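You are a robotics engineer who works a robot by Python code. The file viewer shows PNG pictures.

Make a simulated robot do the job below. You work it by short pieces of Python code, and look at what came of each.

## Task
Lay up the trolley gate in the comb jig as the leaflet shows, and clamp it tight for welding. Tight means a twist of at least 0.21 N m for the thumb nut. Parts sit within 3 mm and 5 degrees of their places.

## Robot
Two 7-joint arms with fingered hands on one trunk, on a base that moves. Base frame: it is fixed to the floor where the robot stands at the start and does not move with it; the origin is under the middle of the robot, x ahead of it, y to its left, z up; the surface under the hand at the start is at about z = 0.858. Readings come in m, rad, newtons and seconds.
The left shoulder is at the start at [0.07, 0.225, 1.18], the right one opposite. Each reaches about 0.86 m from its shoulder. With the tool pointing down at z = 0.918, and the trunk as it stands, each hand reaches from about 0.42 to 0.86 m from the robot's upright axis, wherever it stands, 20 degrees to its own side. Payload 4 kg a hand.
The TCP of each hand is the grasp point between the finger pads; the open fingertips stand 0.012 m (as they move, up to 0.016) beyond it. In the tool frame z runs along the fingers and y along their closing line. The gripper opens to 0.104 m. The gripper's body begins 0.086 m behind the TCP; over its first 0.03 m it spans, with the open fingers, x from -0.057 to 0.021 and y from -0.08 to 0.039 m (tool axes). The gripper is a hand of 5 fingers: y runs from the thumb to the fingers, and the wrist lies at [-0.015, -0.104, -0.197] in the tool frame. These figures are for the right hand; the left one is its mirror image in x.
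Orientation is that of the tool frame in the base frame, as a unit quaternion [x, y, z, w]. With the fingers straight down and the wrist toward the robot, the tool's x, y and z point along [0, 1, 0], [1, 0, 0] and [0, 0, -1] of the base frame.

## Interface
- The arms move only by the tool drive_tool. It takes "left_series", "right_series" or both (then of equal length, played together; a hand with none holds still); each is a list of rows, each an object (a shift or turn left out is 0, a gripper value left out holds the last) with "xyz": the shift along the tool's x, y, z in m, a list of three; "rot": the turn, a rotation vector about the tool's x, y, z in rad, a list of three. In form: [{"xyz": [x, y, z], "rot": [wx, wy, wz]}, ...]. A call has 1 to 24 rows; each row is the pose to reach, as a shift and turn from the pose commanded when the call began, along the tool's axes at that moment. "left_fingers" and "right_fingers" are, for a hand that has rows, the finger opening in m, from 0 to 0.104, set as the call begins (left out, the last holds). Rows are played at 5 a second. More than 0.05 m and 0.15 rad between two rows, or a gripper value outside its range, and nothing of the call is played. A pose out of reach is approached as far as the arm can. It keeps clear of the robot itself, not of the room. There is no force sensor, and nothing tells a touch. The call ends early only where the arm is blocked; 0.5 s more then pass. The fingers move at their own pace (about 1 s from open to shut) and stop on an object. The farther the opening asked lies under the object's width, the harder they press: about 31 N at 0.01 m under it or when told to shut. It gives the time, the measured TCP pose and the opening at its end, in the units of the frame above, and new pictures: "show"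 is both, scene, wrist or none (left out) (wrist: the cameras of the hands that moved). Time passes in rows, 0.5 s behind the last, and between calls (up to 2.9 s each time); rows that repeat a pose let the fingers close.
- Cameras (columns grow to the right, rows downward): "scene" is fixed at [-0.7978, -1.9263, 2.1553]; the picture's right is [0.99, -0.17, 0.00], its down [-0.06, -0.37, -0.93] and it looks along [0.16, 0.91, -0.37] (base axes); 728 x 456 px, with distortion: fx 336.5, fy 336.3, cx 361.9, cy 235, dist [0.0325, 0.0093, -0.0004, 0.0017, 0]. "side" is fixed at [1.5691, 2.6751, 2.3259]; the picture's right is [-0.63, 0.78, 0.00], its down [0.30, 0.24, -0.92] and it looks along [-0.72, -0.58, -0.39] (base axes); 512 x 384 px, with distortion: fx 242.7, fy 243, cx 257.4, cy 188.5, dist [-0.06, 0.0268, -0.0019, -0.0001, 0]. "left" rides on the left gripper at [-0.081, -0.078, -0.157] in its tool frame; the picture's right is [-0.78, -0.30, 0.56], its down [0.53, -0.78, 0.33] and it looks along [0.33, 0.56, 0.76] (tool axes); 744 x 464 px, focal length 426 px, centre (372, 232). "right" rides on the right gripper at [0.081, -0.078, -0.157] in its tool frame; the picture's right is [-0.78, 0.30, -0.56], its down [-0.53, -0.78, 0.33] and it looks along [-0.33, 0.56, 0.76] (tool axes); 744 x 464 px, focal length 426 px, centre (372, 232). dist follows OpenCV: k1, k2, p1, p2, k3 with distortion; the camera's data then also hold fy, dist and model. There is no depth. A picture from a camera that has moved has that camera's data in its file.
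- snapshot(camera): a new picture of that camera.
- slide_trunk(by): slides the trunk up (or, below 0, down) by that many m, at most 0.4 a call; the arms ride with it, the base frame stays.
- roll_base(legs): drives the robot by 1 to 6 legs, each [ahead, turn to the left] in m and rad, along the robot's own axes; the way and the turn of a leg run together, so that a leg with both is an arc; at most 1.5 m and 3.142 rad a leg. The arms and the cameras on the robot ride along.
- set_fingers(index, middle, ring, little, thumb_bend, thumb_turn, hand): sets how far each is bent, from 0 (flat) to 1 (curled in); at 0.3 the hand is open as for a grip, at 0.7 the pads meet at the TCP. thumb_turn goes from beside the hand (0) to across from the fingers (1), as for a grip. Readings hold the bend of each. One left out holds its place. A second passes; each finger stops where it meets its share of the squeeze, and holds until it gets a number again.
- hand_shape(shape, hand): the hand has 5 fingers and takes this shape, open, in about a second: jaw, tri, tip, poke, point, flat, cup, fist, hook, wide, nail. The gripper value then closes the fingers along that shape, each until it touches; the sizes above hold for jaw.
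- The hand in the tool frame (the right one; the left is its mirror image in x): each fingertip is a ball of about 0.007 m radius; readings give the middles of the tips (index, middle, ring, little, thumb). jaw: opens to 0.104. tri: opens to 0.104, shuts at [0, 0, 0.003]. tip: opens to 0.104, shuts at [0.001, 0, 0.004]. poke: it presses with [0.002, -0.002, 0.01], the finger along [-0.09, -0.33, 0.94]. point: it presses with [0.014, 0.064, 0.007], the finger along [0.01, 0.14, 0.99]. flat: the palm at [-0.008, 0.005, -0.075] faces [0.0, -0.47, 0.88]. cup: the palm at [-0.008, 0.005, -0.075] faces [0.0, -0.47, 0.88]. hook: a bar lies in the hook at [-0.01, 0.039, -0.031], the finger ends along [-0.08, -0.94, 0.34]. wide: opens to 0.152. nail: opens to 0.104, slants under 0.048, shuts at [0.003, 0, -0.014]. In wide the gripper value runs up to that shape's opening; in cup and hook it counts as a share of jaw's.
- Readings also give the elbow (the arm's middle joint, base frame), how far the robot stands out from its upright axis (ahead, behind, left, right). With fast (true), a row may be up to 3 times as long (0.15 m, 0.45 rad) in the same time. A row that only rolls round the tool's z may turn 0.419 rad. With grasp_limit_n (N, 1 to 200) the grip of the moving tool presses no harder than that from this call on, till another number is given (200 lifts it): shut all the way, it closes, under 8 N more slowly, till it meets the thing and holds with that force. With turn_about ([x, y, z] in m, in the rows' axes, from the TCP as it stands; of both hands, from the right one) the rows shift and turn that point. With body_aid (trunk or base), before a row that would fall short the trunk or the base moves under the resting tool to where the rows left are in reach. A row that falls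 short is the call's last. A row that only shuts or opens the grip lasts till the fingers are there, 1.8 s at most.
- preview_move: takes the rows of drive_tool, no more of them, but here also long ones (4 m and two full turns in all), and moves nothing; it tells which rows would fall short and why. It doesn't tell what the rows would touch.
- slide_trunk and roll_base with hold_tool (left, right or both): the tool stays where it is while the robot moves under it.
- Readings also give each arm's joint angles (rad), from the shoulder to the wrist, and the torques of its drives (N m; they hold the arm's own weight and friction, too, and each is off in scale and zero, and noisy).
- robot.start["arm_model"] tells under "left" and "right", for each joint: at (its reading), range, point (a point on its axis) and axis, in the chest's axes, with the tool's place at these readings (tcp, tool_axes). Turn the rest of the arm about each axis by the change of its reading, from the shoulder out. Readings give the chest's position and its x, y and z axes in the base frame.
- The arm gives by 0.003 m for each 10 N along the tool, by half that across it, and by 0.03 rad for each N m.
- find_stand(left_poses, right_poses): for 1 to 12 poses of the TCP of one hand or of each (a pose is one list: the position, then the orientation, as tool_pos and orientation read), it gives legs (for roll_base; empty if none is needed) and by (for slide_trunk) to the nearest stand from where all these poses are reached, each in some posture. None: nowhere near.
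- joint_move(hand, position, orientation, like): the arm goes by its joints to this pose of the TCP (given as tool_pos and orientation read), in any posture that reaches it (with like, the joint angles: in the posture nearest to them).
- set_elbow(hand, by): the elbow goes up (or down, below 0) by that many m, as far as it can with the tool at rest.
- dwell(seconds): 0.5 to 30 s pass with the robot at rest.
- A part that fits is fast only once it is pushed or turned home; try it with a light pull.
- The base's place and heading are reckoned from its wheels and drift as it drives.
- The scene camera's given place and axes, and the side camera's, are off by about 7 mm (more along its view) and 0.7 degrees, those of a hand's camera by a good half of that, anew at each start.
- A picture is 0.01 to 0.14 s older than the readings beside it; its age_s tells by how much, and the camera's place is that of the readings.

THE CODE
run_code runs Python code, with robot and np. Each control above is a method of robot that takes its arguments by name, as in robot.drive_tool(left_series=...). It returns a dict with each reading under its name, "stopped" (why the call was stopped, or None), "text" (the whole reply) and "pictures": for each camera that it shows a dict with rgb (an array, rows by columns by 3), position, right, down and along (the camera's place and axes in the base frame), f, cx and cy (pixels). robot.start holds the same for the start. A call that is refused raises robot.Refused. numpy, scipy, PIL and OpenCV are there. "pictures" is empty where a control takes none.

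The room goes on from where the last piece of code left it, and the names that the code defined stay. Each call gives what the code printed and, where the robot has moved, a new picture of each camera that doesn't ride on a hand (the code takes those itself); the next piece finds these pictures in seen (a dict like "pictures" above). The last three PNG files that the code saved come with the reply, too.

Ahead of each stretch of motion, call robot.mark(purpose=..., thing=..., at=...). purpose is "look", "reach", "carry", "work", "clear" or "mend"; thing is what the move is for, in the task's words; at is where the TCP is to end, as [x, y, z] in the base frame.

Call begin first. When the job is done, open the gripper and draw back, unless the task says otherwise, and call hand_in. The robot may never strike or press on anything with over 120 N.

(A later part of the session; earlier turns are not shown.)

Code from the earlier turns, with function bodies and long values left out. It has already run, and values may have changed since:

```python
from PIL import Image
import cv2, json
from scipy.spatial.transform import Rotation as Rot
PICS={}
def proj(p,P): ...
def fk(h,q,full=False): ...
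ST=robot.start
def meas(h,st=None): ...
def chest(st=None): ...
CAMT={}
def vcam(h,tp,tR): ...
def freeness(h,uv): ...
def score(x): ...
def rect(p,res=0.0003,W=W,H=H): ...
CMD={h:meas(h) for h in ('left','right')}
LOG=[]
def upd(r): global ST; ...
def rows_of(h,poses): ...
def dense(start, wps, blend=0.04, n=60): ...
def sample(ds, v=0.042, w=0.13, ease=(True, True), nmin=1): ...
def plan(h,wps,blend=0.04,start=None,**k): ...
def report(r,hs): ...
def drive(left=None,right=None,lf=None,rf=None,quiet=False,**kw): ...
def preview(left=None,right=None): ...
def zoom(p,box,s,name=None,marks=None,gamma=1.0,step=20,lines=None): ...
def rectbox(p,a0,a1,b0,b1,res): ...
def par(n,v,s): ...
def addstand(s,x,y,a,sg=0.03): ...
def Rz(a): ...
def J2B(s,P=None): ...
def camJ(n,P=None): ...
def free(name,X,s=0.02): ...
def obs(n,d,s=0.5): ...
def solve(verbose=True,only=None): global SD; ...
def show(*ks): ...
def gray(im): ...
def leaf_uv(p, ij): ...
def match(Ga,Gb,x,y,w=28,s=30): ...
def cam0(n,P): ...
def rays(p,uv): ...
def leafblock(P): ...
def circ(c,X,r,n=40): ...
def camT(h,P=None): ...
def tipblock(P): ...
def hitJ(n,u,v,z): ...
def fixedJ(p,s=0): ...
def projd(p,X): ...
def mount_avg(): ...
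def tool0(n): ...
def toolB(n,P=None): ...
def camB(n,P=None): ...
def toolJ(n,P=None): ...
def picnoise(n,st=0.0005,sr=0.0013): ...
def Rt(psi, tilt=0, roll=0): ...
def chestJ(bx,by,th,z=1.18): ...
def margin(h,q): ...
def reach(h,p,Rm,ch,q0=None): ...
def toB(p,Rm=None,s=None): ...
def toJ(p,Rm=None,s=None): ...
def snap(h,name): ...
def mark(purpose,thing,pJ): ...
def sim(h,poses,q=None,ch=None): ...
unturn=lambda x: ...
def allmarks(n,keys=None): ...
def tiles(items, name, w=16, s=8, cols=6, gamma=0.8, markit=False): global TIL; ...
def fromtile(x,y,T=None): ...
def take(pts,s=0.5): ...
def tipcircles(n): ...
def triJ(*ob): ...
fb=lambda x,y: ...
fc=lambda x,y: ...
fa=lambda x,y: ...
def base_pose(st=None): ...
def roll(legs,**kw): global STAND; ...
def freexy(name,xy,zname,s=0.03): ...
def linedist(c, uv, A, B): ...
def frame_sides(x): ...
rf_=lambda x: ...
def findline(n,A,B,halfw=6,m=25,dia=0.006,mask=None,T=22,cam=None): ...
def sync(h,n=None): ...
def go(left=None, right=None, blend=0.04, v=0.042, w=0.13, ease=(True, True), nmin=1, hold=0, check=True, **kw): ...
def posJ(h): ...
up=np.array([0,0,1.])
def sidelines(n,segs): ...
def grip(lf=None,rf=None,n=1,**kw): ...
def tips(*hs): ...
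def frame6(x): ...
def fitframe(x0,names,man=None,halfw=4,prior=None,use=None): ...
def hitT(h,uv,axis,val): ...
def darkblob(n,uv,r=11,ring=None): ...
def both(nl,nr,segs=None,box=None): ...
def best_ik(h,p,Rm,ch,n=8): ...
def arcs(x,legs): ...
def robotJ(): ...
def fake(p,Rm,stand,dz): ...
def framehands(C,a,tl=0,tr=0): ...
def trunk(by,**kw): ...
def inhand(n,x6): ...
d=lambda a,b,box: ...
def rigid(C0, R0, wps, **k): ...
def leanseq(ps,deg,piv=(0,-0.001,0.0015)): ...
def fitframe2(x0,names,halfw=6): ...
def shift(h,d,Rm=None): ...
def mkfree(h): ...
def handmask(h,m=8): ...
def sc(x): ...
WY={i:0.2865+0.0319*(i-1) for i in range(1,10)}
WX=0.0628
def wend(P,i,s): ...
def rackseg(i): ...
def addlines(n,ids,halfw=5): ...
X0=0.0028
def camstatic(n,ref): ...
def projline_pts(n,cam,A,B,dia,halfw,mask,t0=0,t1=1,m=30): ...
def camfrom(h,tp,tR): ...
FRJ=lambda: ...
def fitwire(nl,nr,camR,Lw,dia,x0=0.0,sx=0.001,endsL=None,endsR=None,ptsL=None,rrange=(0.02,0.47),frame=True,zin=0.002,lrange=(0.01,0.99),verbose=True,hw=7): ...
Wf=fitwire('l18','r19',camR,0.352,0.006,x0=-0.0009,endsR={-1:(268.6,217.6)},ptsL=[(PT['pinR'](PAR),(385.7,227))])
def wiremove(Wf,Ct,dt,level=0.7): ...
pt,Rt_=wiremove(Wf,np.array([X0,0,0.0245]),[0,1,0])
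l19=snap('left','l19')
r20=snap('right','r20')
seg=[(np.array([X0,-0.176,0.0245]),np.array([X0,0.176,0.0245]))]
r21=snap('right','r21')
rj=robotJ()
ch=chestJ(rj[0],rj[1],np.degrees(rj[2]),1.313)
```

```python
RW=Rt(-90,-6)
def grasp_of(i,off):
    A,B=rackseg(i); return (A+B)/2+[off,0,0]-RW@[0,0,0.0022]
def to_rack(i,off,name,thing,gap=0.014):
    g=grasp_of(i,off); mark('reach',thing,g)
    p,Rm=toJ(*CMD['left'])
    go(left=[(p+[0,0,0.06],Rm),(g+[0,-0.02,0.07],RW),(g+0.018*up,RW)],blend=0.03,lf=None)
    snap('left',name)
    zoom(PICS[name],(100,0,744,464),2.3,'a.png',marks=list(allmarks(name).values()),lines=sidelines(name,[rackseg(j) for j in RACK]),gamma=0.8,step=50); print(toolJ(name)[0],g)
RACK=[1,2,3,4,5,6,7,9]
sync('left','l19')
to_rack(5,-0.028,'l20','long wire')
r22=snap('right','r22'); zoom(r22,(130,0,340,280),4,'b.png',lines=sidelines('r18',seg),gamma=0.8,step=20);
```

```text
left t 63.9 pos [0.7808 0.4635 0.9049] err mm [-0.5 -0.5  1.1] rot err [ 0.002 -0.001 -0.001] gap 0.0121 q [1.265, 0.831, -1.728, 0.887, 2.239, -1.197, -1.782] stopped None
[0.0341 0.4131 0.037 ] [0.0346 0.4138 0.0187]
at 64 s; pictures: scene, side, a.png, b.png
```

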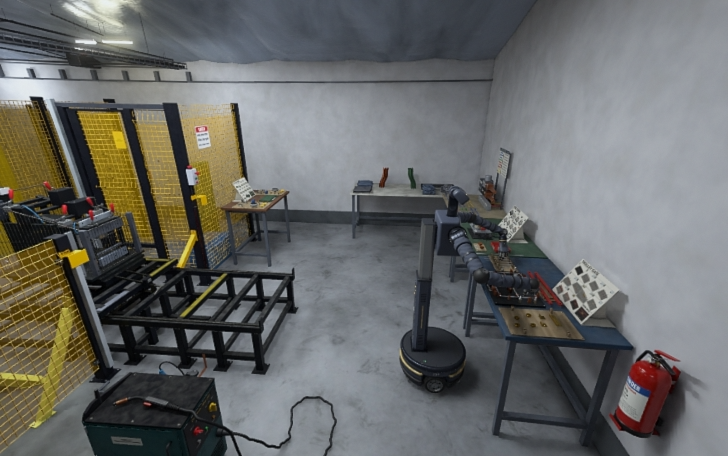

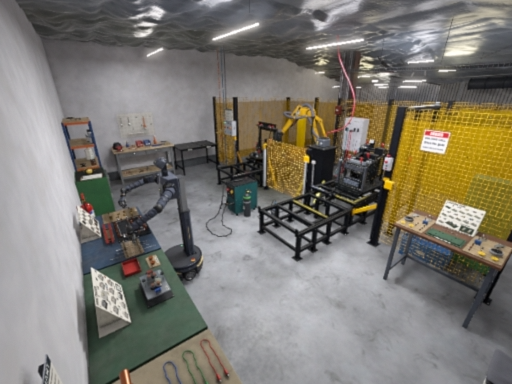

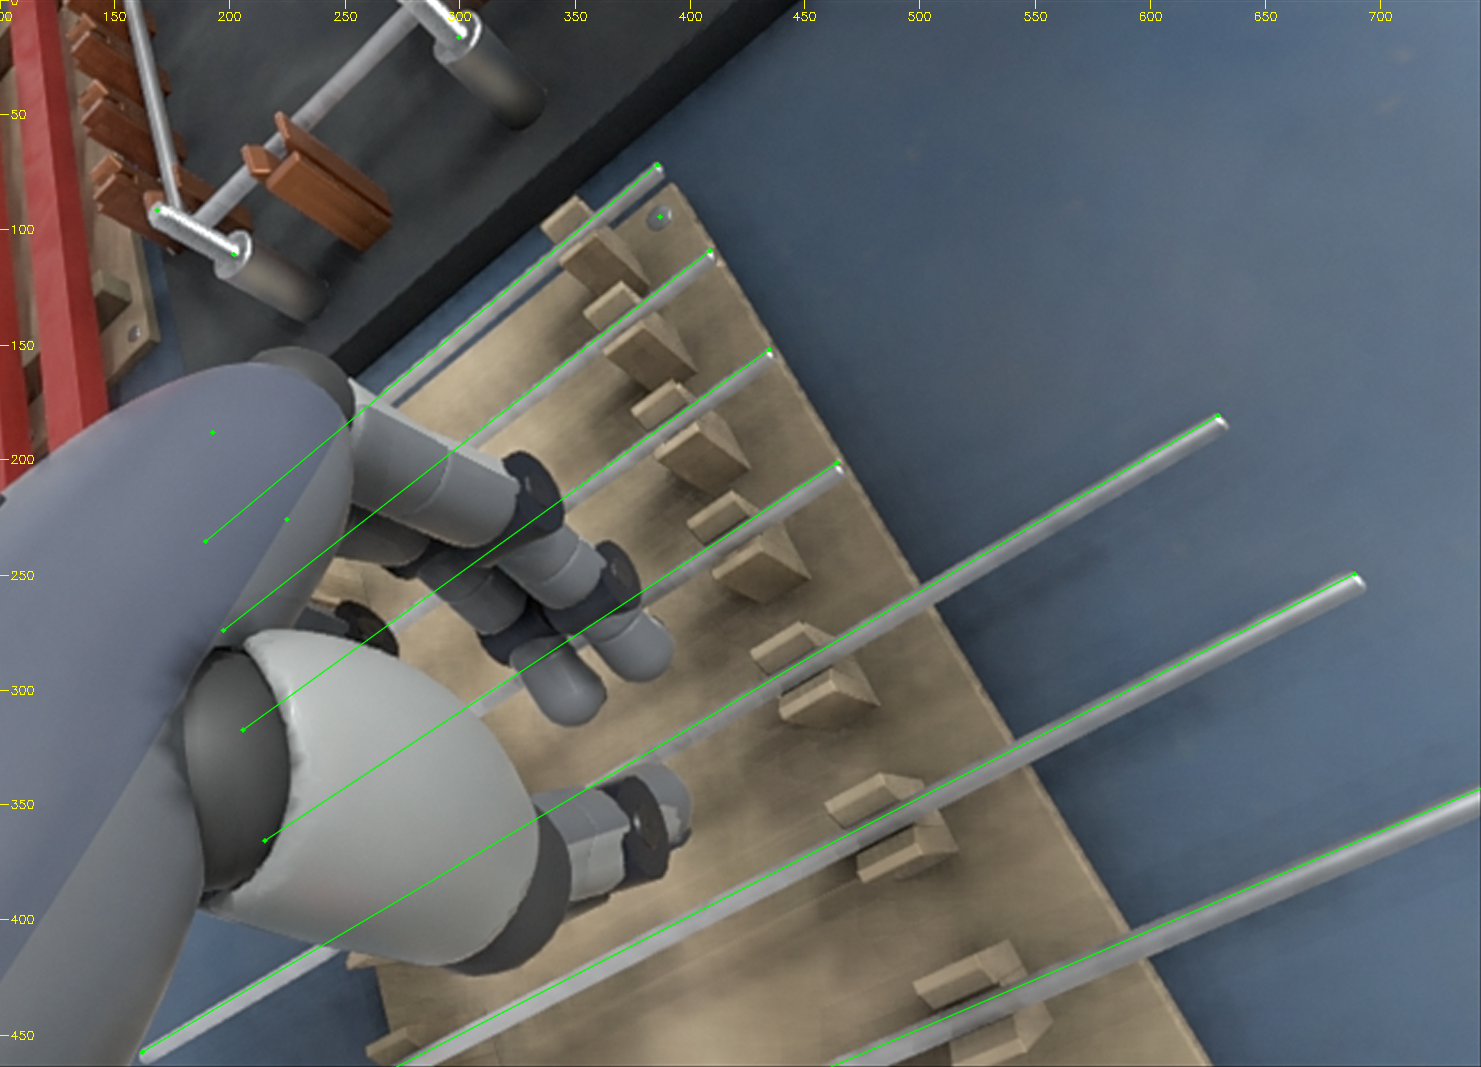

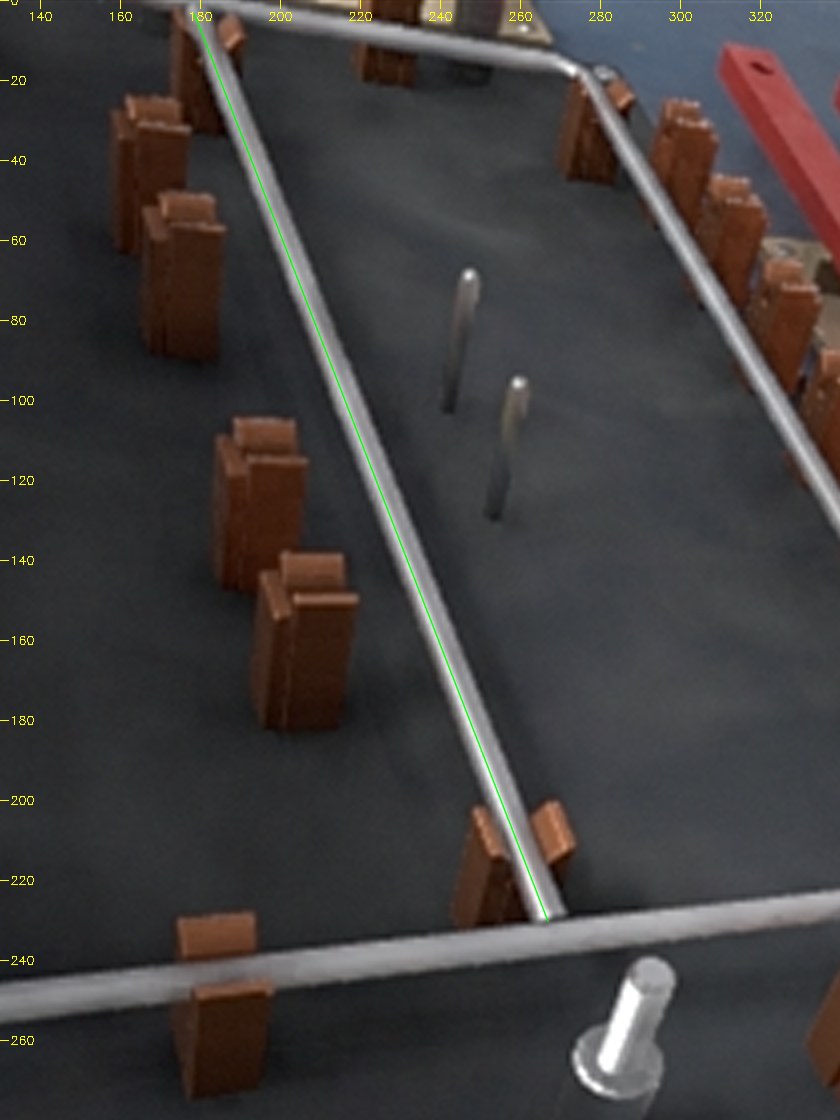

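```python
def findend(n,cam,E,din,dia,win=7):
    """E: expected end (3D), din: unit vector pointing into the wire. returns pixel of the end's centre"""
    u0=proj(cam,E); d=u0-proj(cam,E+din*0.002); sc_=np.linalg.norm(d)/0.002; d/=np.linalg.norm(d); nn=np.array([-d[1],d[0]])
    if not(win+4<u0[0]<740-win and win+4<u0[1]<460-win): return None
    uv=findline(n,E+din*0.004,E+din*0.014,halfw=4,m=5,dia=dia,cam=cam)
    if len(uv)<2: return None
    u0=u0+nn*np.median((uv-u0)@nn)
    im=np.asarray(PICS[n]['rgb']).astype(np.float32); s=np.arange(-win-4,win+4,0.2)
    P_=(u0+s[:,None,None]*d+np.array([-1,0,1.])[None,:,None]*nn).astype(np.float32)
    pr=cv2.remap(im,P_[...,0],P_[...,1],cv2.INTER_LINEAR,borderMode=cv2.BORDER_REPLICATE).mean(1)
    bg=np.median(pr[-25:],0); dd=np.linalg.norm(pr-bg,axis=1); lvl=0.5*np.median(dd[:25])
    j=np.where(dd>lvl)[0]
    if not len(j) or j.max()>len(s)-20: return None
    # how far the rim stands out past the centre of the end face
    a=np.cross(din,[0.1,0.2,1]); a/=np.linalg.norm(a); b=np.cross(din,a); t=np.linspace(0,2*np.pi,36)[:,None]
    ext=((proj(cam,E+dia/2*0.8*(a*np.cos(t)+b*np.sin(t)))-proj(cam,E))@d).max()
    return u0+d*(s[j.max()]-ext)
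def regrack(n,full=False):
    FL=addlines(n,[j for j in RACK if j!=9]); c=camJ(n); e={}
    for j in RACK:
        A,B=rackseg(j)
        if freeness('left',proj(c,A))>15:
            uv=findend(n,c,A,np.array([1.,0,0]),0.004 if j<8 else 0.006)
            if uv is not None: e[f'w{j}n']=tuple(uv)+(0.9,)
    obs(n,e)
    solve([n],only=None if full else (lambda k:k.startswith(n+'_') or k.startswith('wd')))
    print([(i,len(u)) for i,u in FL],list(e)); show(*[f'{n}_{k}{i}' for k in 'tr' for i in range(3)])
regrack('l20',True); show('wx','wy','wz','lS','lL','jx2','jy2','ja2')
def pick(i,off,name,after):
    g=grasp_of(i,off); sync('left',name); print(g,toolJ(name)[0])
    go(left=[(g,RW)],v=0.01,check=False)
    grip(lf=0,grasp_limit_n=5,quiet=True); tips('left'); snap('left',after); RACK.remove(i)
    t=np.array(ST['left_fingertips']); w=(t[0,1]+t[1,1])/2-t[4,1]; print('tip distance',w)
    return w
pick(5,-0.028,'l20','l21')
zoom(PICS['l21'],(280,120,700,400),3.3,'a.png',lines=sidelines('l21',[rackseg(5)]),gamma=0.8,step=50);
```

```text
l20 n 6 rms 0.66 []
[(1, 12), (2, 15), (3, 8), (4, 6), (5, 21), (6, 24), (7, 9)] ['w1n', 'w2n', 'w3n', 'w4n', 'w5n', 'w6n']
l20_t0=0.1±0.4, l20_t1=-0.4±0.4, l20_t2=0.9±0.4, l20_r0=-2.0±1.2, l20_r1=-0.3±1.3, l20_r2=-0.1±1.0
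wx=62.9±0.4, wy=286.7±0.3, wz=16.1±0.6, lS=174.6±0.5, lL=289.2±0.6, jx2=640.7±0.4, jy2=73.4±0.3, ja2=-261.5±0.9
[0.0348 0.4141 0.0183] [0.0346 0.4127 0.0382]
left t 64.7 pos [0.7809 0.4651 0.8875] err mm [-0.5  0.7  2.4] rot err [-0.009 -0.005 -0.002] gap 0.0122 q [1.222, 0.803, -1.707, 0.826, 2.25, -1.194, -1.826] stopped None
left 0.0001 [[-8.0, 5.0, 4.1], [9.4, 6.1, 2.7], [0.0, -5.0, 3.2]] [0.7, 0.7, 0.96, 0.97, 0.71, 1.0]
tip distance 0.01055
at 66 s; pictures: scene, side, a.png
```

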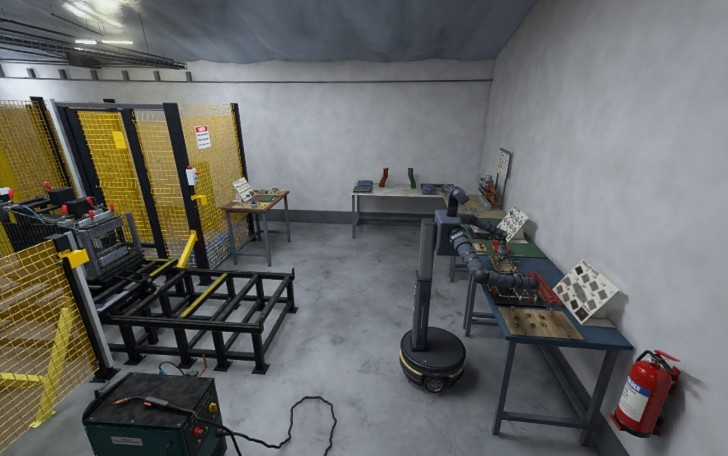

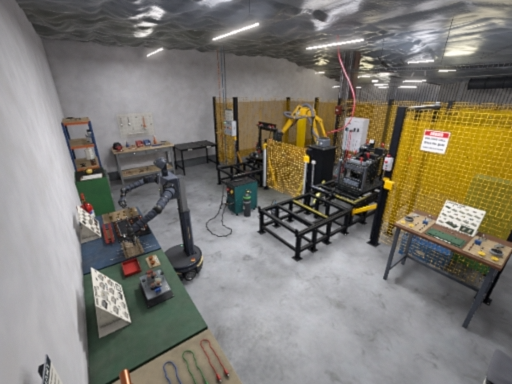

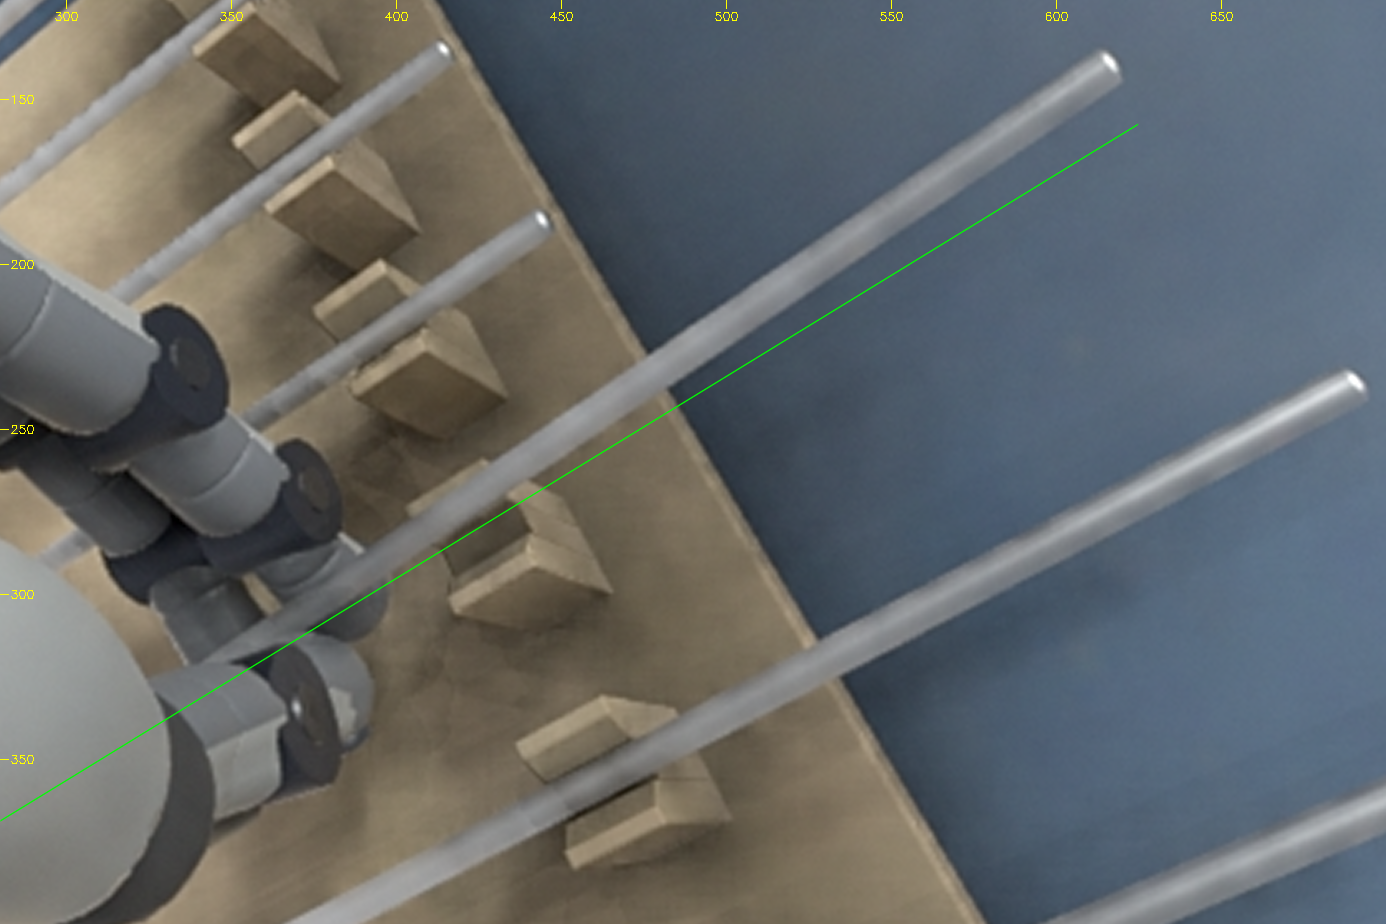

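```python
regrack('l21'); tp,tR=toolJ('l21'); A,B=rackseg(5); Cw=(A+B)/2+[-0.028,0,0]; print(tp,tR.T@(Cw-tp)*1000, posJ('left')[0])
print(LOG[-2]['left_fingertips'],LOG[-2]['left_tool_pos'],LOG[-1]['left_tool_pos'],LOG[-1]['t']-LOG[-2]['t'])
c=camJ('l21')
for x_ in (0.0347,): 
    for uv in ((372,299),):
        for y_ in (0.4145,0.4135): 
            d=rays(c,np.array(uv,float)); X=c['position']+d*(y_-c['position'][1])/d[1]; print(X,tR.T@(X-tp)*1000)
d=rays(c,np.array((615,140.))); X=c['position']+d*(0.4145-c['position'][1])/d[1]; print('end',X)
zoom(PICS['l21'],(100,0,744,464),2.3,'a.png',lines=sidelines('l21',[rackseg(j) for j in RACK+[5]]),gamma=0.8,step=50)
zoom(PICS['l21'],(300,240,420,370),8,'b.png',lines=tipcircles('l21'),gamma=0.7,step=20);
```

```text
l21 n 5 rms 0.91 []
[(1, 20), (2, 15), (3, 9), (4, 7), (6, 21), (7, 9)] ['w1n', 'w2n', 'w3n', 'w4n', 'w6n']
l21_t0=-0.1±0.2, l21_t1=-0.9±0.1, l21_t2=0.6±0.2, l21_r0=0.2±1.2, l21_r1=0.2±1.3, l21_r2=0.7±1.0
[0.034  0.4141 0.0171] [ 0.7664 -0.0698  0.9782] [0.0336 0.4146 0.0159]
[[-0.0093, 0.0138, 0.0044], [0.0089, 0.012, 0.0035], [0.0244, -0.0063, -0.0566], [0.0364, -0.0079, -0.0617], [0.0004, -0.0149, 0.0031]] [0.7809, 0.4651, 0.8875] [0.7803, 0.4652, 0.8827] 0.8999999999999915
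[0.0211 0.4145 0.0325] [-12.9395  -2.0213 -15.2403]
[0.0223 0.4135 0.03  ] [-11.7526  -0.758  -12.8478]
end [-0.0783  0.4145  0.0377]
at 66 s; pictures: a.png, b.png
```

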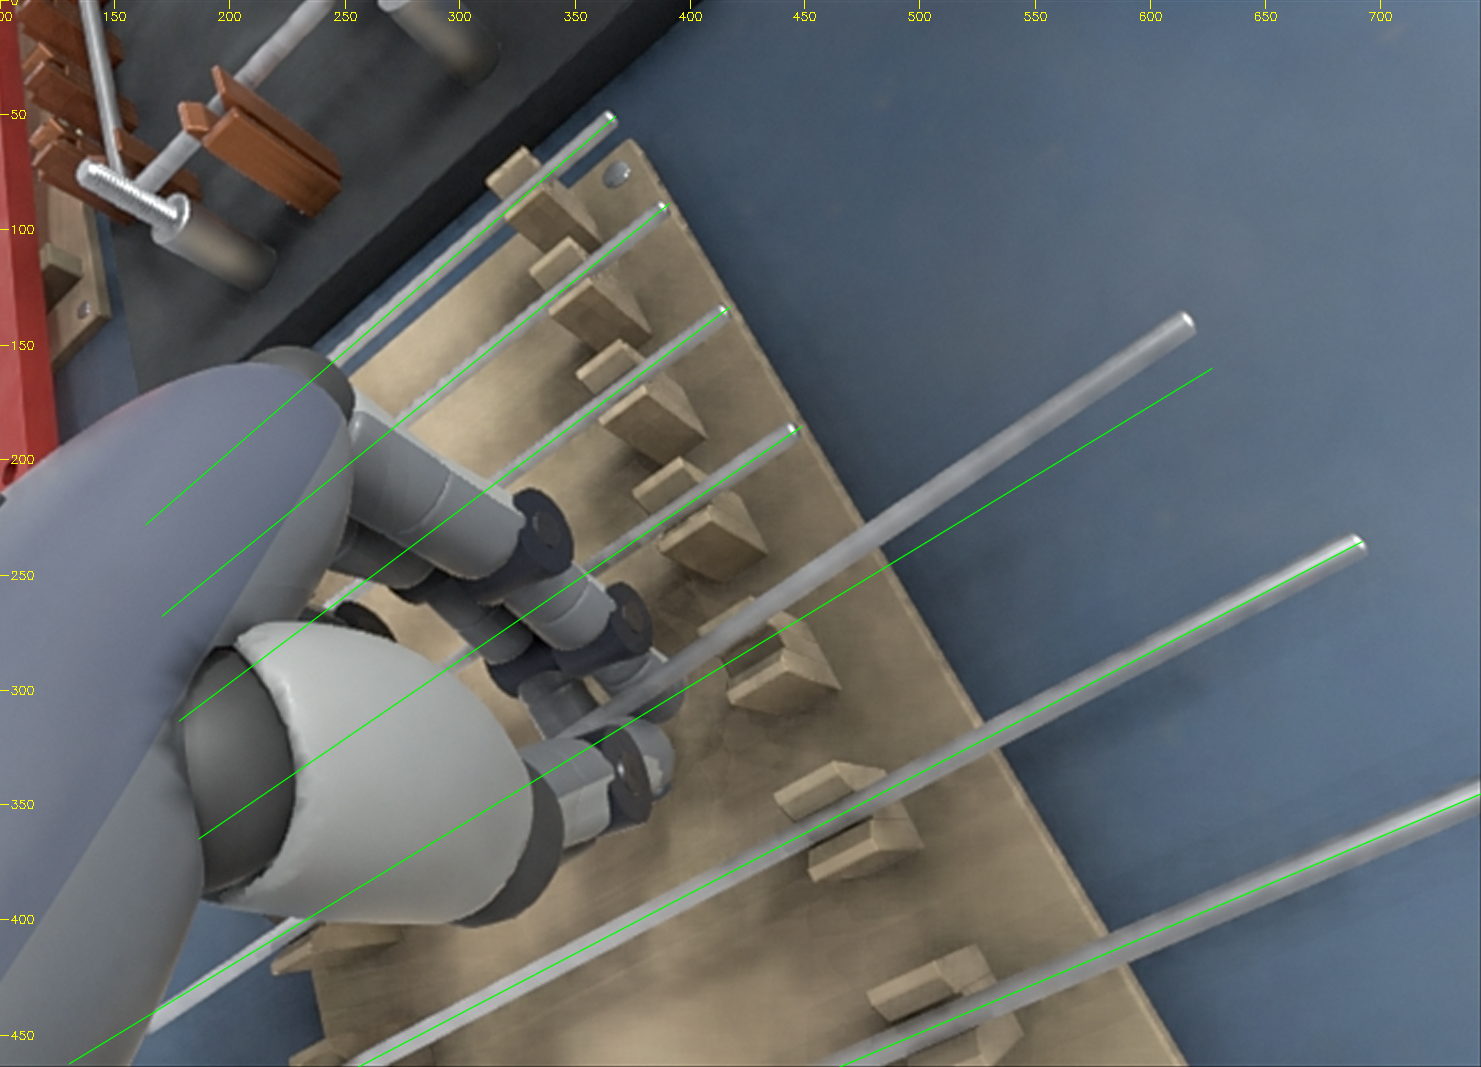

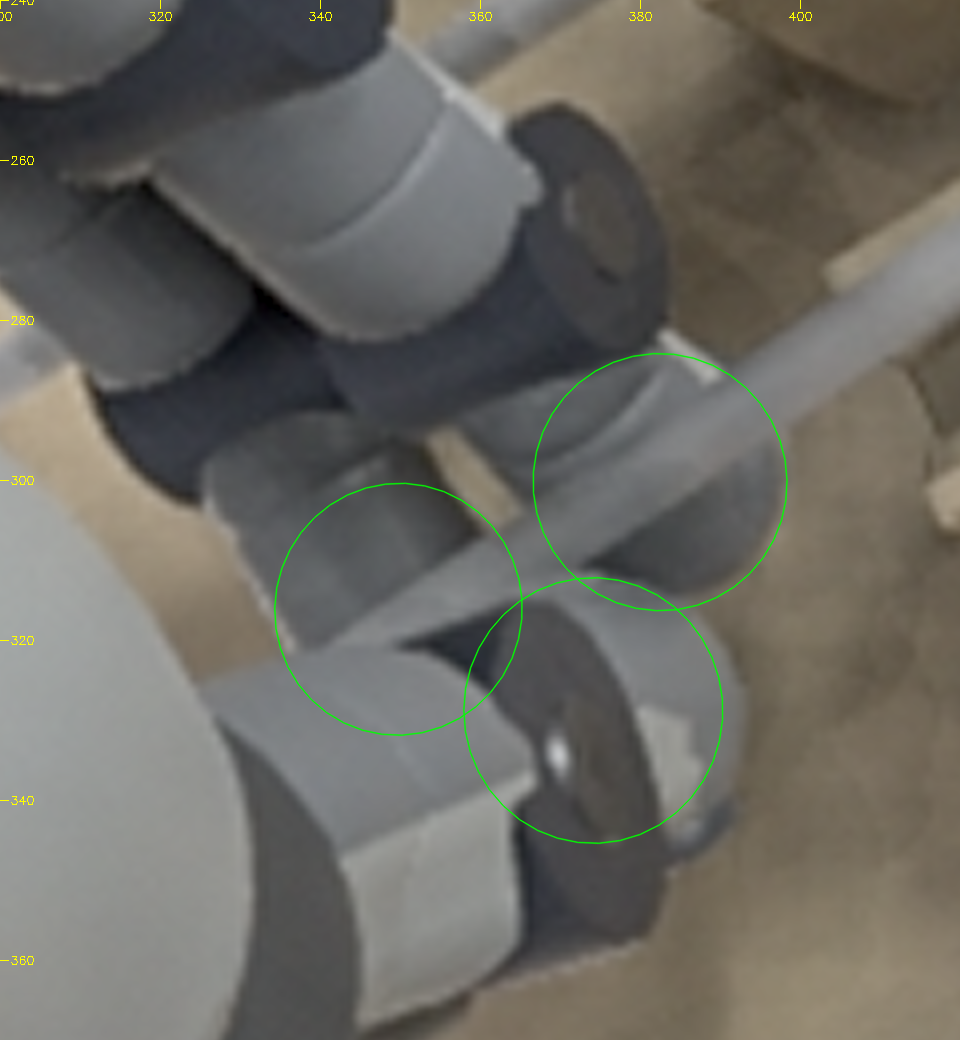

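```python
for r in LOG[-9:]:
    cp,cR=chest(r); p,Rm=fk('left',r['left_joint angles']); mp,mR=meas('left',r)
    print(r['t'],'chest',cp,r['trunk travel left (down, up)'],'tool',mp,'fk-tool',((np.array([0.1454,0.2241,cp[2]])+cR@p-mp)*1000).round(1),r['left_joint angles'],r['left_joint torques'])
for n in ('l16','l17','l18','l19','l20','l21'):
    p=PICS[n]; c,M=CAMT['left']; R2=np.stack([p['right'],p['down'],p['along']],1)@M.T
    print(n,'pic',((p['position']-R2@c-p['cmd'][0])*1000).round(1),'read',((meas('left',p['st'])[0]-p['cmd'][0])*1000).round(1),'fit',((toolB(n)[0]-p['cmd'][0])*1000).round(1))
```

```text
51.7 chest [0.1472 0.2262 1.3129] [-0.808, 0.132] tool [0.8328 0.5494 0.9101] fk-tool [-2.  -1.9  0.5] [1.171, 0.799, -1.545, 1.121, 0.817, -1.464, 2.026] [16.68, 4.02, 4.93, 0.76, -0.88, -0.38, 0.09]
52.4 chest [0.1477 0.2264 1.3129] [-0.808, 0.132] tool [0.8339 0.5497 0.8881] fk-tool [-3.4 -0.  -0.3] [1.133, 0.77, -1.543, 1.061, 0.805, -1.419, 2.028] [15.94, 3.02, 4.5, 0.88, -0.74, -0.31, 0.08]
53.8 chest [0.1476 0.2266 1.3129] [-0.808, 0.132] tool [0.833  0.5495 0.8865] fk-tool [-2.6  0.3  0.5] [1.131, 0.77, -1.543, 1.061, 0.803, -1.417, 2.032] [17.39, 3.13, 4.9, 0.42, -0.8, -0.37, 0.02]
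57.7 chest [0.1487 0.2252 1.3122] [-0.808, 0.132] tool [0.6448 0.0736 0.909 ] fk-tool [-2.4 -0.8 -0. ] [1.197, 0.227, -1.772, 1.63, 0.51, -1.311, 1.639] [16.69, -1.23, 6.75, 2.43, -1.0, -0.08, 0.1]
58.6 chest [0.1485 0.2251 1.3122] [-0.808, 0.132] tool [0.6455 0.0719 0.896 ] fk-tool [-3.4 -0.9 -1.5] [1.169, 0.213, -1.78, 1.595, 0.483, -1.295, 1.649] [15.53, -0.95, 5.78, 1.75, -0.86, 0.05, 0.07]
60.1 chest [0.1486 0.2252 1.3122] [-0.808, 0.132] tool [0.6458 0.0729 0.8948] fk-tool [-3.  -0.8 -0.9] [1.168, 0.216, -1.78, 1.595, 0.482, -1.293, 1.649] [16.91, -2.11, 6.12, 2.19, -0.87, -0.09, 0.07]
63.9 chest [0.1483 0.2245 1.3121] [-0.808, 0.132] tool [0.7808 0.4635 0.9049] fk-tool [-3.1 -0.5 -1. ] [1.265, 0.831, -1.728, 0.887, 2.239, -1.197, -1.782] [17.61, 3.32, 4.68, 0.02, 0.35, -0.09, 0.1]
64.7 chest [0.145  0.2241 1.3119] [-0.808, 0.132] tool [0.7809 0.4651 0.8875] fk-tool [-1.8 -0.6  0.4] [1.222, 0.803, -1.707, 0.826, 2.25, -1.194, -1.826] [12.9, 3.19, 2.75, -0.24, -0.3, 0.18, -0.03]
65.6 chest [0.1471 0.2257 1.3126] [-0.808, 0.132] tool [0.7803 0.4652 0.8827] fk-tool [-1.7 -0.7  2.5] [1.22, 0.799, -1.71, 0.824, 2.244, -1.189, -1.824] [17.68, 3.35, 4.6, 0.13, 0.34, -0.16, 0.1]
l16 pic [-0.2 -1.8 -1.4] read [-0.8  0.1 -2.2] fit [-0.5 -0.6 -1.8]
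l17 pic [-1.2  0.5 -1.4] read [-0.5 -0.5 -0.1] fit [-0.8 -0.  -0.8]
l18 pic [ 2.   0.6 -0.6] read [ 1.4  1.  -0.6] fit [ 1.7  0.8 -0.6]
l19 pic [ 1.3  0.1 -0.3] read [ 2.6 -0.7  1.7] fit [ 2.  -0.3  0.7]
l20 pic [-0.8 -0.5 -0.5] read [-0.5 -0.5  1.1] fit [-0.5 -0.9  1.2]
l21 pic [-0.3  1.5 -1.2] read [-1.1  0.8 -2.4] fit [-0.7  0.3 -1.2]
at 66 s; pictures: none, as the robot has not moved
```

```python
def nudge(h,n,g=0.35):
    # move my record of the commanded pose part of the way to the measured one
    p,Rm=CMD[h]; tp,tR=toolB(n)
    CMD[h]=(p+g*(tp-p),Rot.from_rotvec(g*Rot.from_matrix(tR@Rm.T).as_rotvec()).as_matrix()@Rm)
nudge('left','l21',0.9)
def grasp_of(i,off):
    A,B=rackseg(i); return (A+B)/2+[off,0,0]-RW@[0,0,0.0030]
g=grasp_of(5,-0.028); mark('mend','long wire',g)
go(left=[(g,RW)],lf=0.012,nmin=2,check=False); tips('left')
l22=snap('left','l22'); regrack('l22'); print(toolJ('l22')[0],g)
zoom(l22,(280,120,700,400),3.3,'a.png',lines=sidelines('l22',[rackseg(5)]),gamma=0.8,step=50);
```

```text
left t 66.5 pos [0.7825 0.465  0.8863] err mm [1.2 0.7 0.4] rot err [ 0.002 -0.001 -0.002] gap 0.0097 q [1.223, 0.796, -1.709, 0.817, 2.243, -1.197, -1.822] stopped None
left 0.0097 [[-7.7, 12.8, 4.3], [8.7, 10.8, 2.8], [0.3, -14.2, 2.3]] [0.65, 0.67, 0.95, 0.96, 0.67, 1.0]
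l22 n 5 rms 0.52 []
[(1, 20), (2, 14), (3, 9), (4, 8), (6, 21), (7, 9)] ['w1n', 'w2n', 'w3n', 'w4n', 'w6n']
l22_t0=0.2±0.2, l22_t1=-0.7±0.1, l22_t2=0.5±0.2, l22_r0=-0.1±1.2, l22_r1=0.1±1.3, l22_r2=0.2±1.0
[0.036  0.415  0.0201] [0.0348 0.414  0.0191]
at 67 s; pictures: scene, side, a.png
```

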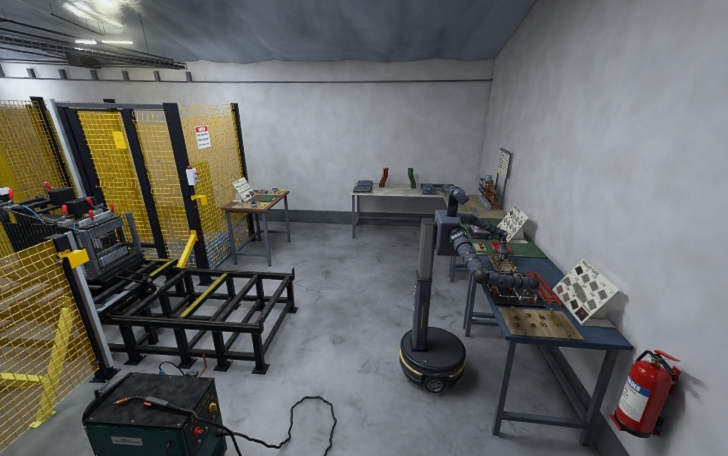

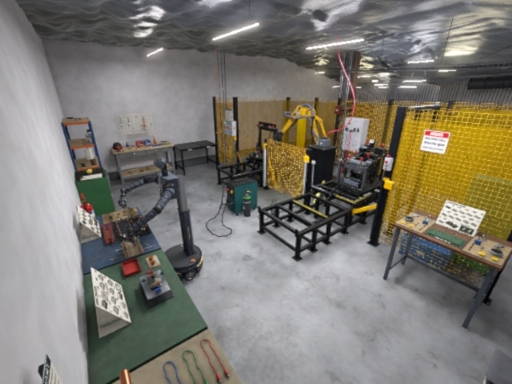

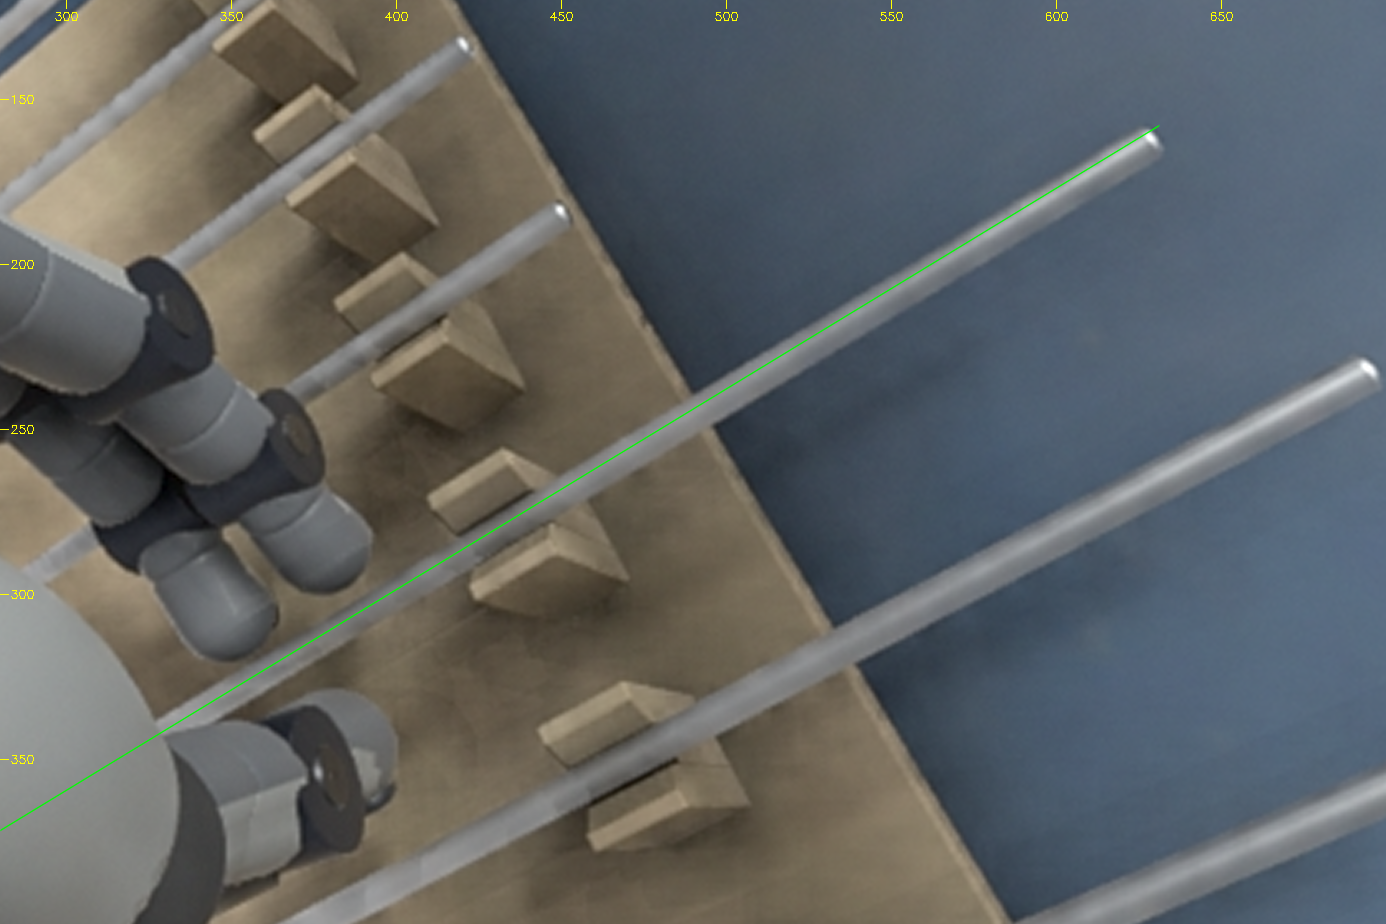

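```python
upd(robot.set_fingers(index=0.695,middle=0.695,thumb_bend=0.695,hand='left')); tips('left'); report(ST,['left'])
l23=snap('left','l23'); regrack('l23'); print(toolJ('l23')[0])
a=zoom(l23,(280,120,700,400),2.4,lines=sidelines('l23',[rackseg(5)]),gamma=0.8,step=50); b=zoom(l23,(320,260,420,372),6,gamma=0.7,step=20)
Image.fromarray(np.hstack([a,b])).save('a.png')
```

```text
left 0.0044 [[-6.5, 9.1, 4.3], [8.7, 10.8, 2.8], [0.4, -9.4, 3.4]] [0.68, 0.68, 0.95, 0.96, 0.69, 1.0]
left t 67.7 pos [0.7826 0.4646 0.8875] err mm [1.3 0.3 1.6] rot err [ 0.002 -0.001 -0.002] gap 0.0044 q [1.223, 0.796, -1.709, 0.817, 2.243, -1.197, -1.822] stopped None
l23 n 5 rms 0.45 []
[(1, 20), (2, 15), (3, 9), (4, 7), (6, 21), (7, 9)] ['w1n', 'w2n', 'w3n', 'w4n', 'w6n']
l23_t0=0.4±0.2, l23_t1=-0.8±0.1, l23_t2=0.3±0.2, l23_r0=-0.2±1.2, l23_r1=-0.0±1.3, l23_r2=0.5±1.0
[0.0361 0.4143 0.0201]
at 68 s; pictures: scene, side, a.png
```

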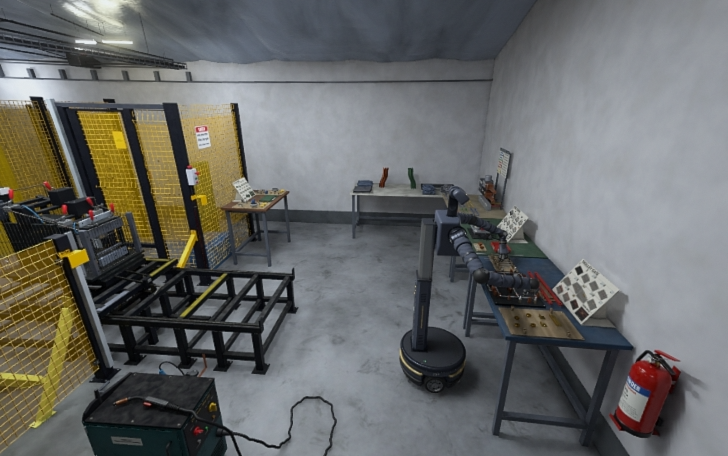

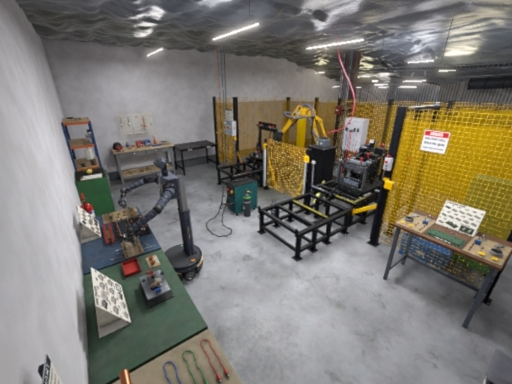

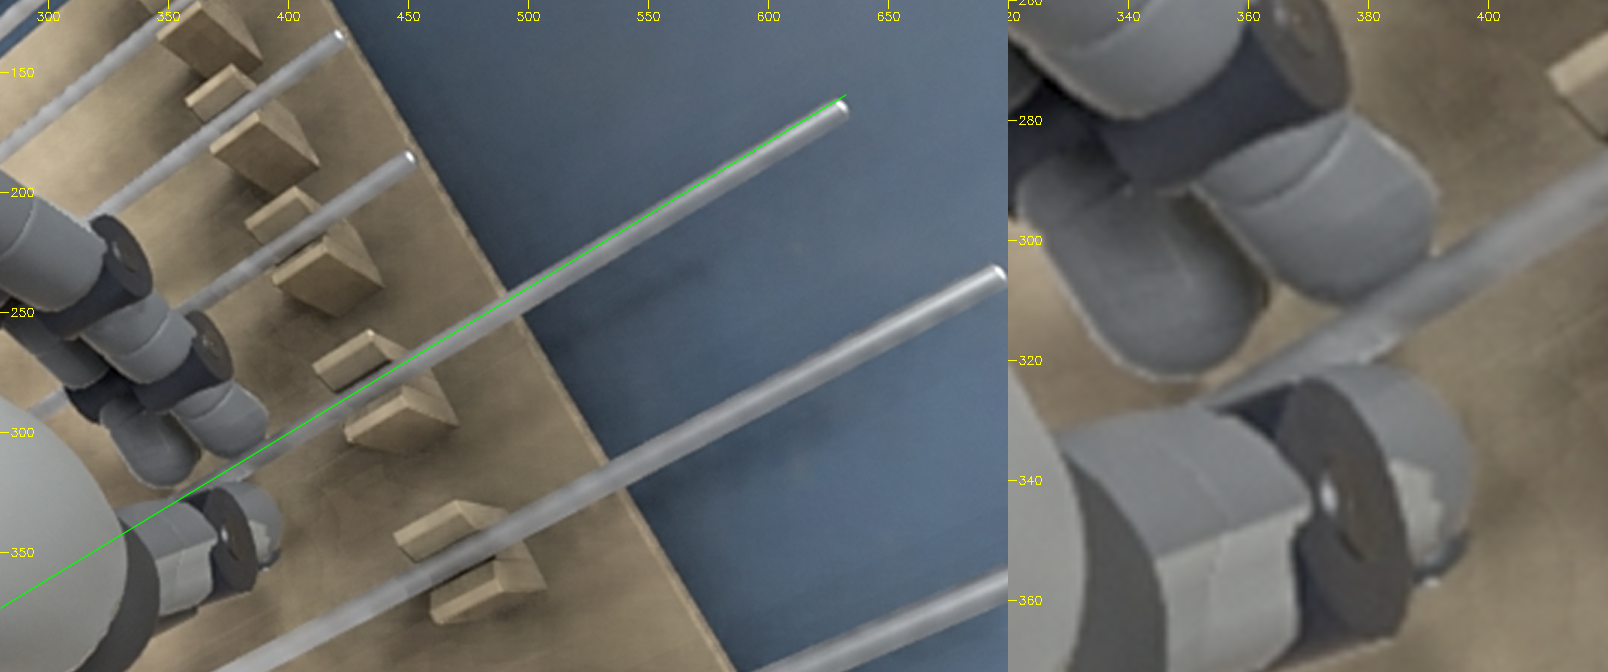

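```python
upd(robot.set_fingers(index=0.72,middle=0.725,thumb_bend=0.72,hand='left')); tips('left'); report(ST,['left'])
def closeup(n,i,f='a.png'):
    a=zoom(PICS[n],(280,120,700,400),2.4,lines=sidelines(n,[rackseg(i)]) if i else None,gamma=0.8,step=50); b=zoom(PICS[n],(320,260,420,372),6,gamma=0.7,step=20)
    Image.fromarray(np.hstack([a,b])).save(f)
l24=snap('left','l24'); regrack('l24'); print(toolJ('l24')[0]); closeup('l24',5)
```

```text
left 0.001 [[-5.7, 8.2, 3.8], [9.7, 8.4, 3.5], [0.1, -6.7, 1.9]] [0.68, 0.7, 0.95, 0.96, 0.71, 1.0]
left t 68.8 pos [0.7827 0.4647 0.8872] err mm [1.4 0.4 1.3] rot err [ 0.006 -0.001  0.   ] gap 0.001 q [1.223, 0.796, -1.709, 0.817, 2.243, -1.197, -1.822] stopped None
l24 n 5 rms 0.37 []
[(1, 20), (2, 15), (3, 10), (4, 7), (6, 21), (7, 9)] ['w1n', 'w2n', 'w3n', 'w4n', 'w6n']
l24_t0=0.4±0.2, l24_t1=-0.7±0.1, l24_t2=0.4±0.2, l24_r0=-0.4±1.2, l24_r1=-0.0±1.3, l24_r2=-0.2±1.0
[0.036  0.4145 0.0198]
at 69 s; pictures: scene, side, a.png
```

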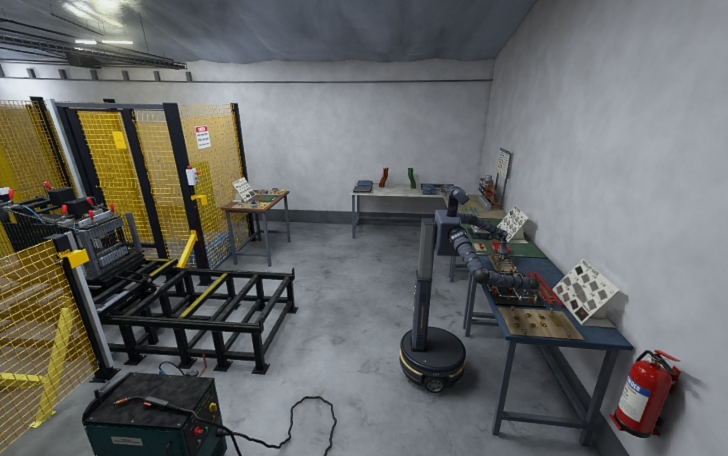

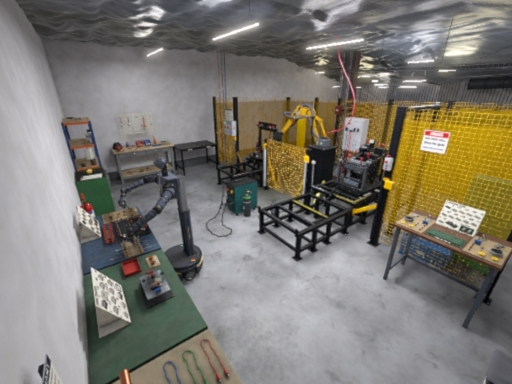

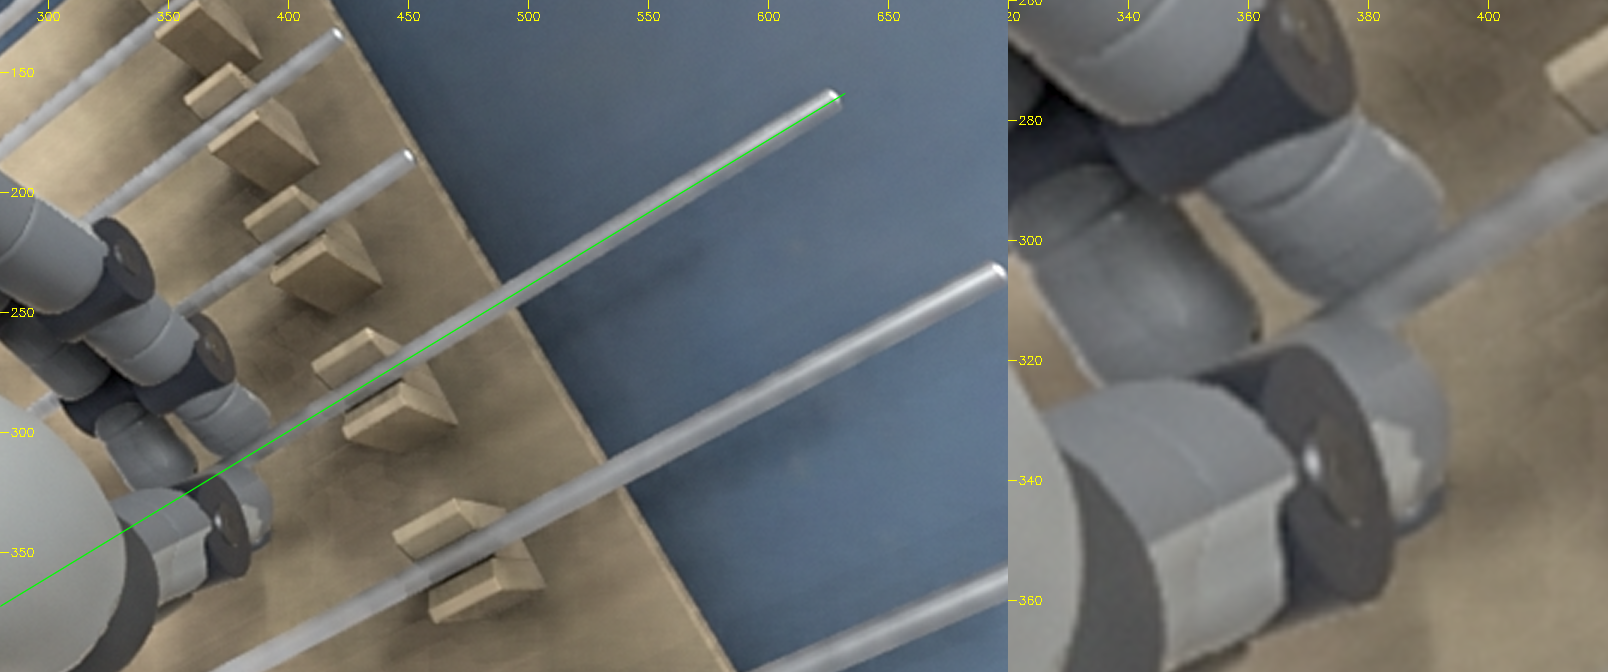

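```python
SLOT={k:0.135-0.045*(k-1) for k in range(1,8)}
ZW=0.0295
def seat_of(k,off):
    return np.array([(X0 if k in (1,4,7) else 0.060)+off,SLOT[k],ZW])-RW@[0,0,0.003]
nudge('left','l24',0.5)
mark('carry','long wire',seat_of(7,-0.028))
go(left=[shift('left',[0,0,0.02])],v=0.012,ease=(True,False),check=False); tips('left')
l25=snap('left','l25')
def inhandline(n,x0,Lw,dia=0.004):
    c=camT('left'); A=np.array([x0-Lw/2,0,0.003]); B=np.array([x0+Lw/2,0,0.003])
    uv=findline(n,A,B,halfw=12,dia=dia,mask=handmask('left',10),m=40,cam=c); d=linedist(c,uv,A,B)
    print(n,'off line px',[(int(u[0]),round(float(x),1)) for u,x in list(zip(uv,d))[::3]])
inhandline('l24',0.028,0.289); inhandline('l25',0.028,0.289); closeup('l25',None)
```

```text
left t 69.6 pos [0.7815 0.4654 0.9062] err mm [-0.5  1.  -0.1] rot err [ 0.004 -0.003  0.001] gap 0.0 q [1.258, 0.833, -1.703, 0.881, 2.22, -1.208, -1.778] stopped None
left 0.0 [[-6.1, 7.2, 3.2], [9.9, 5.3, 2.0], [0.1, -2.3, 0.7]] [0.7, 0.71, 0.95, 0.96, 0.72, 1.0]
l24 off line px [(628, 1.2), (569, 1.2), (515, 1.3), (466, 1.1), (424, -5.0), (192, 0.3), (167, -0.6)]
l25 off line px [(616, -13.9), (559, -14.0), (506, -13.7), (454, -5.3), (217, -10.9), (189, -10.6), (163, -8.9)]
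at 70 s; pictures: scene, side, a.png
```

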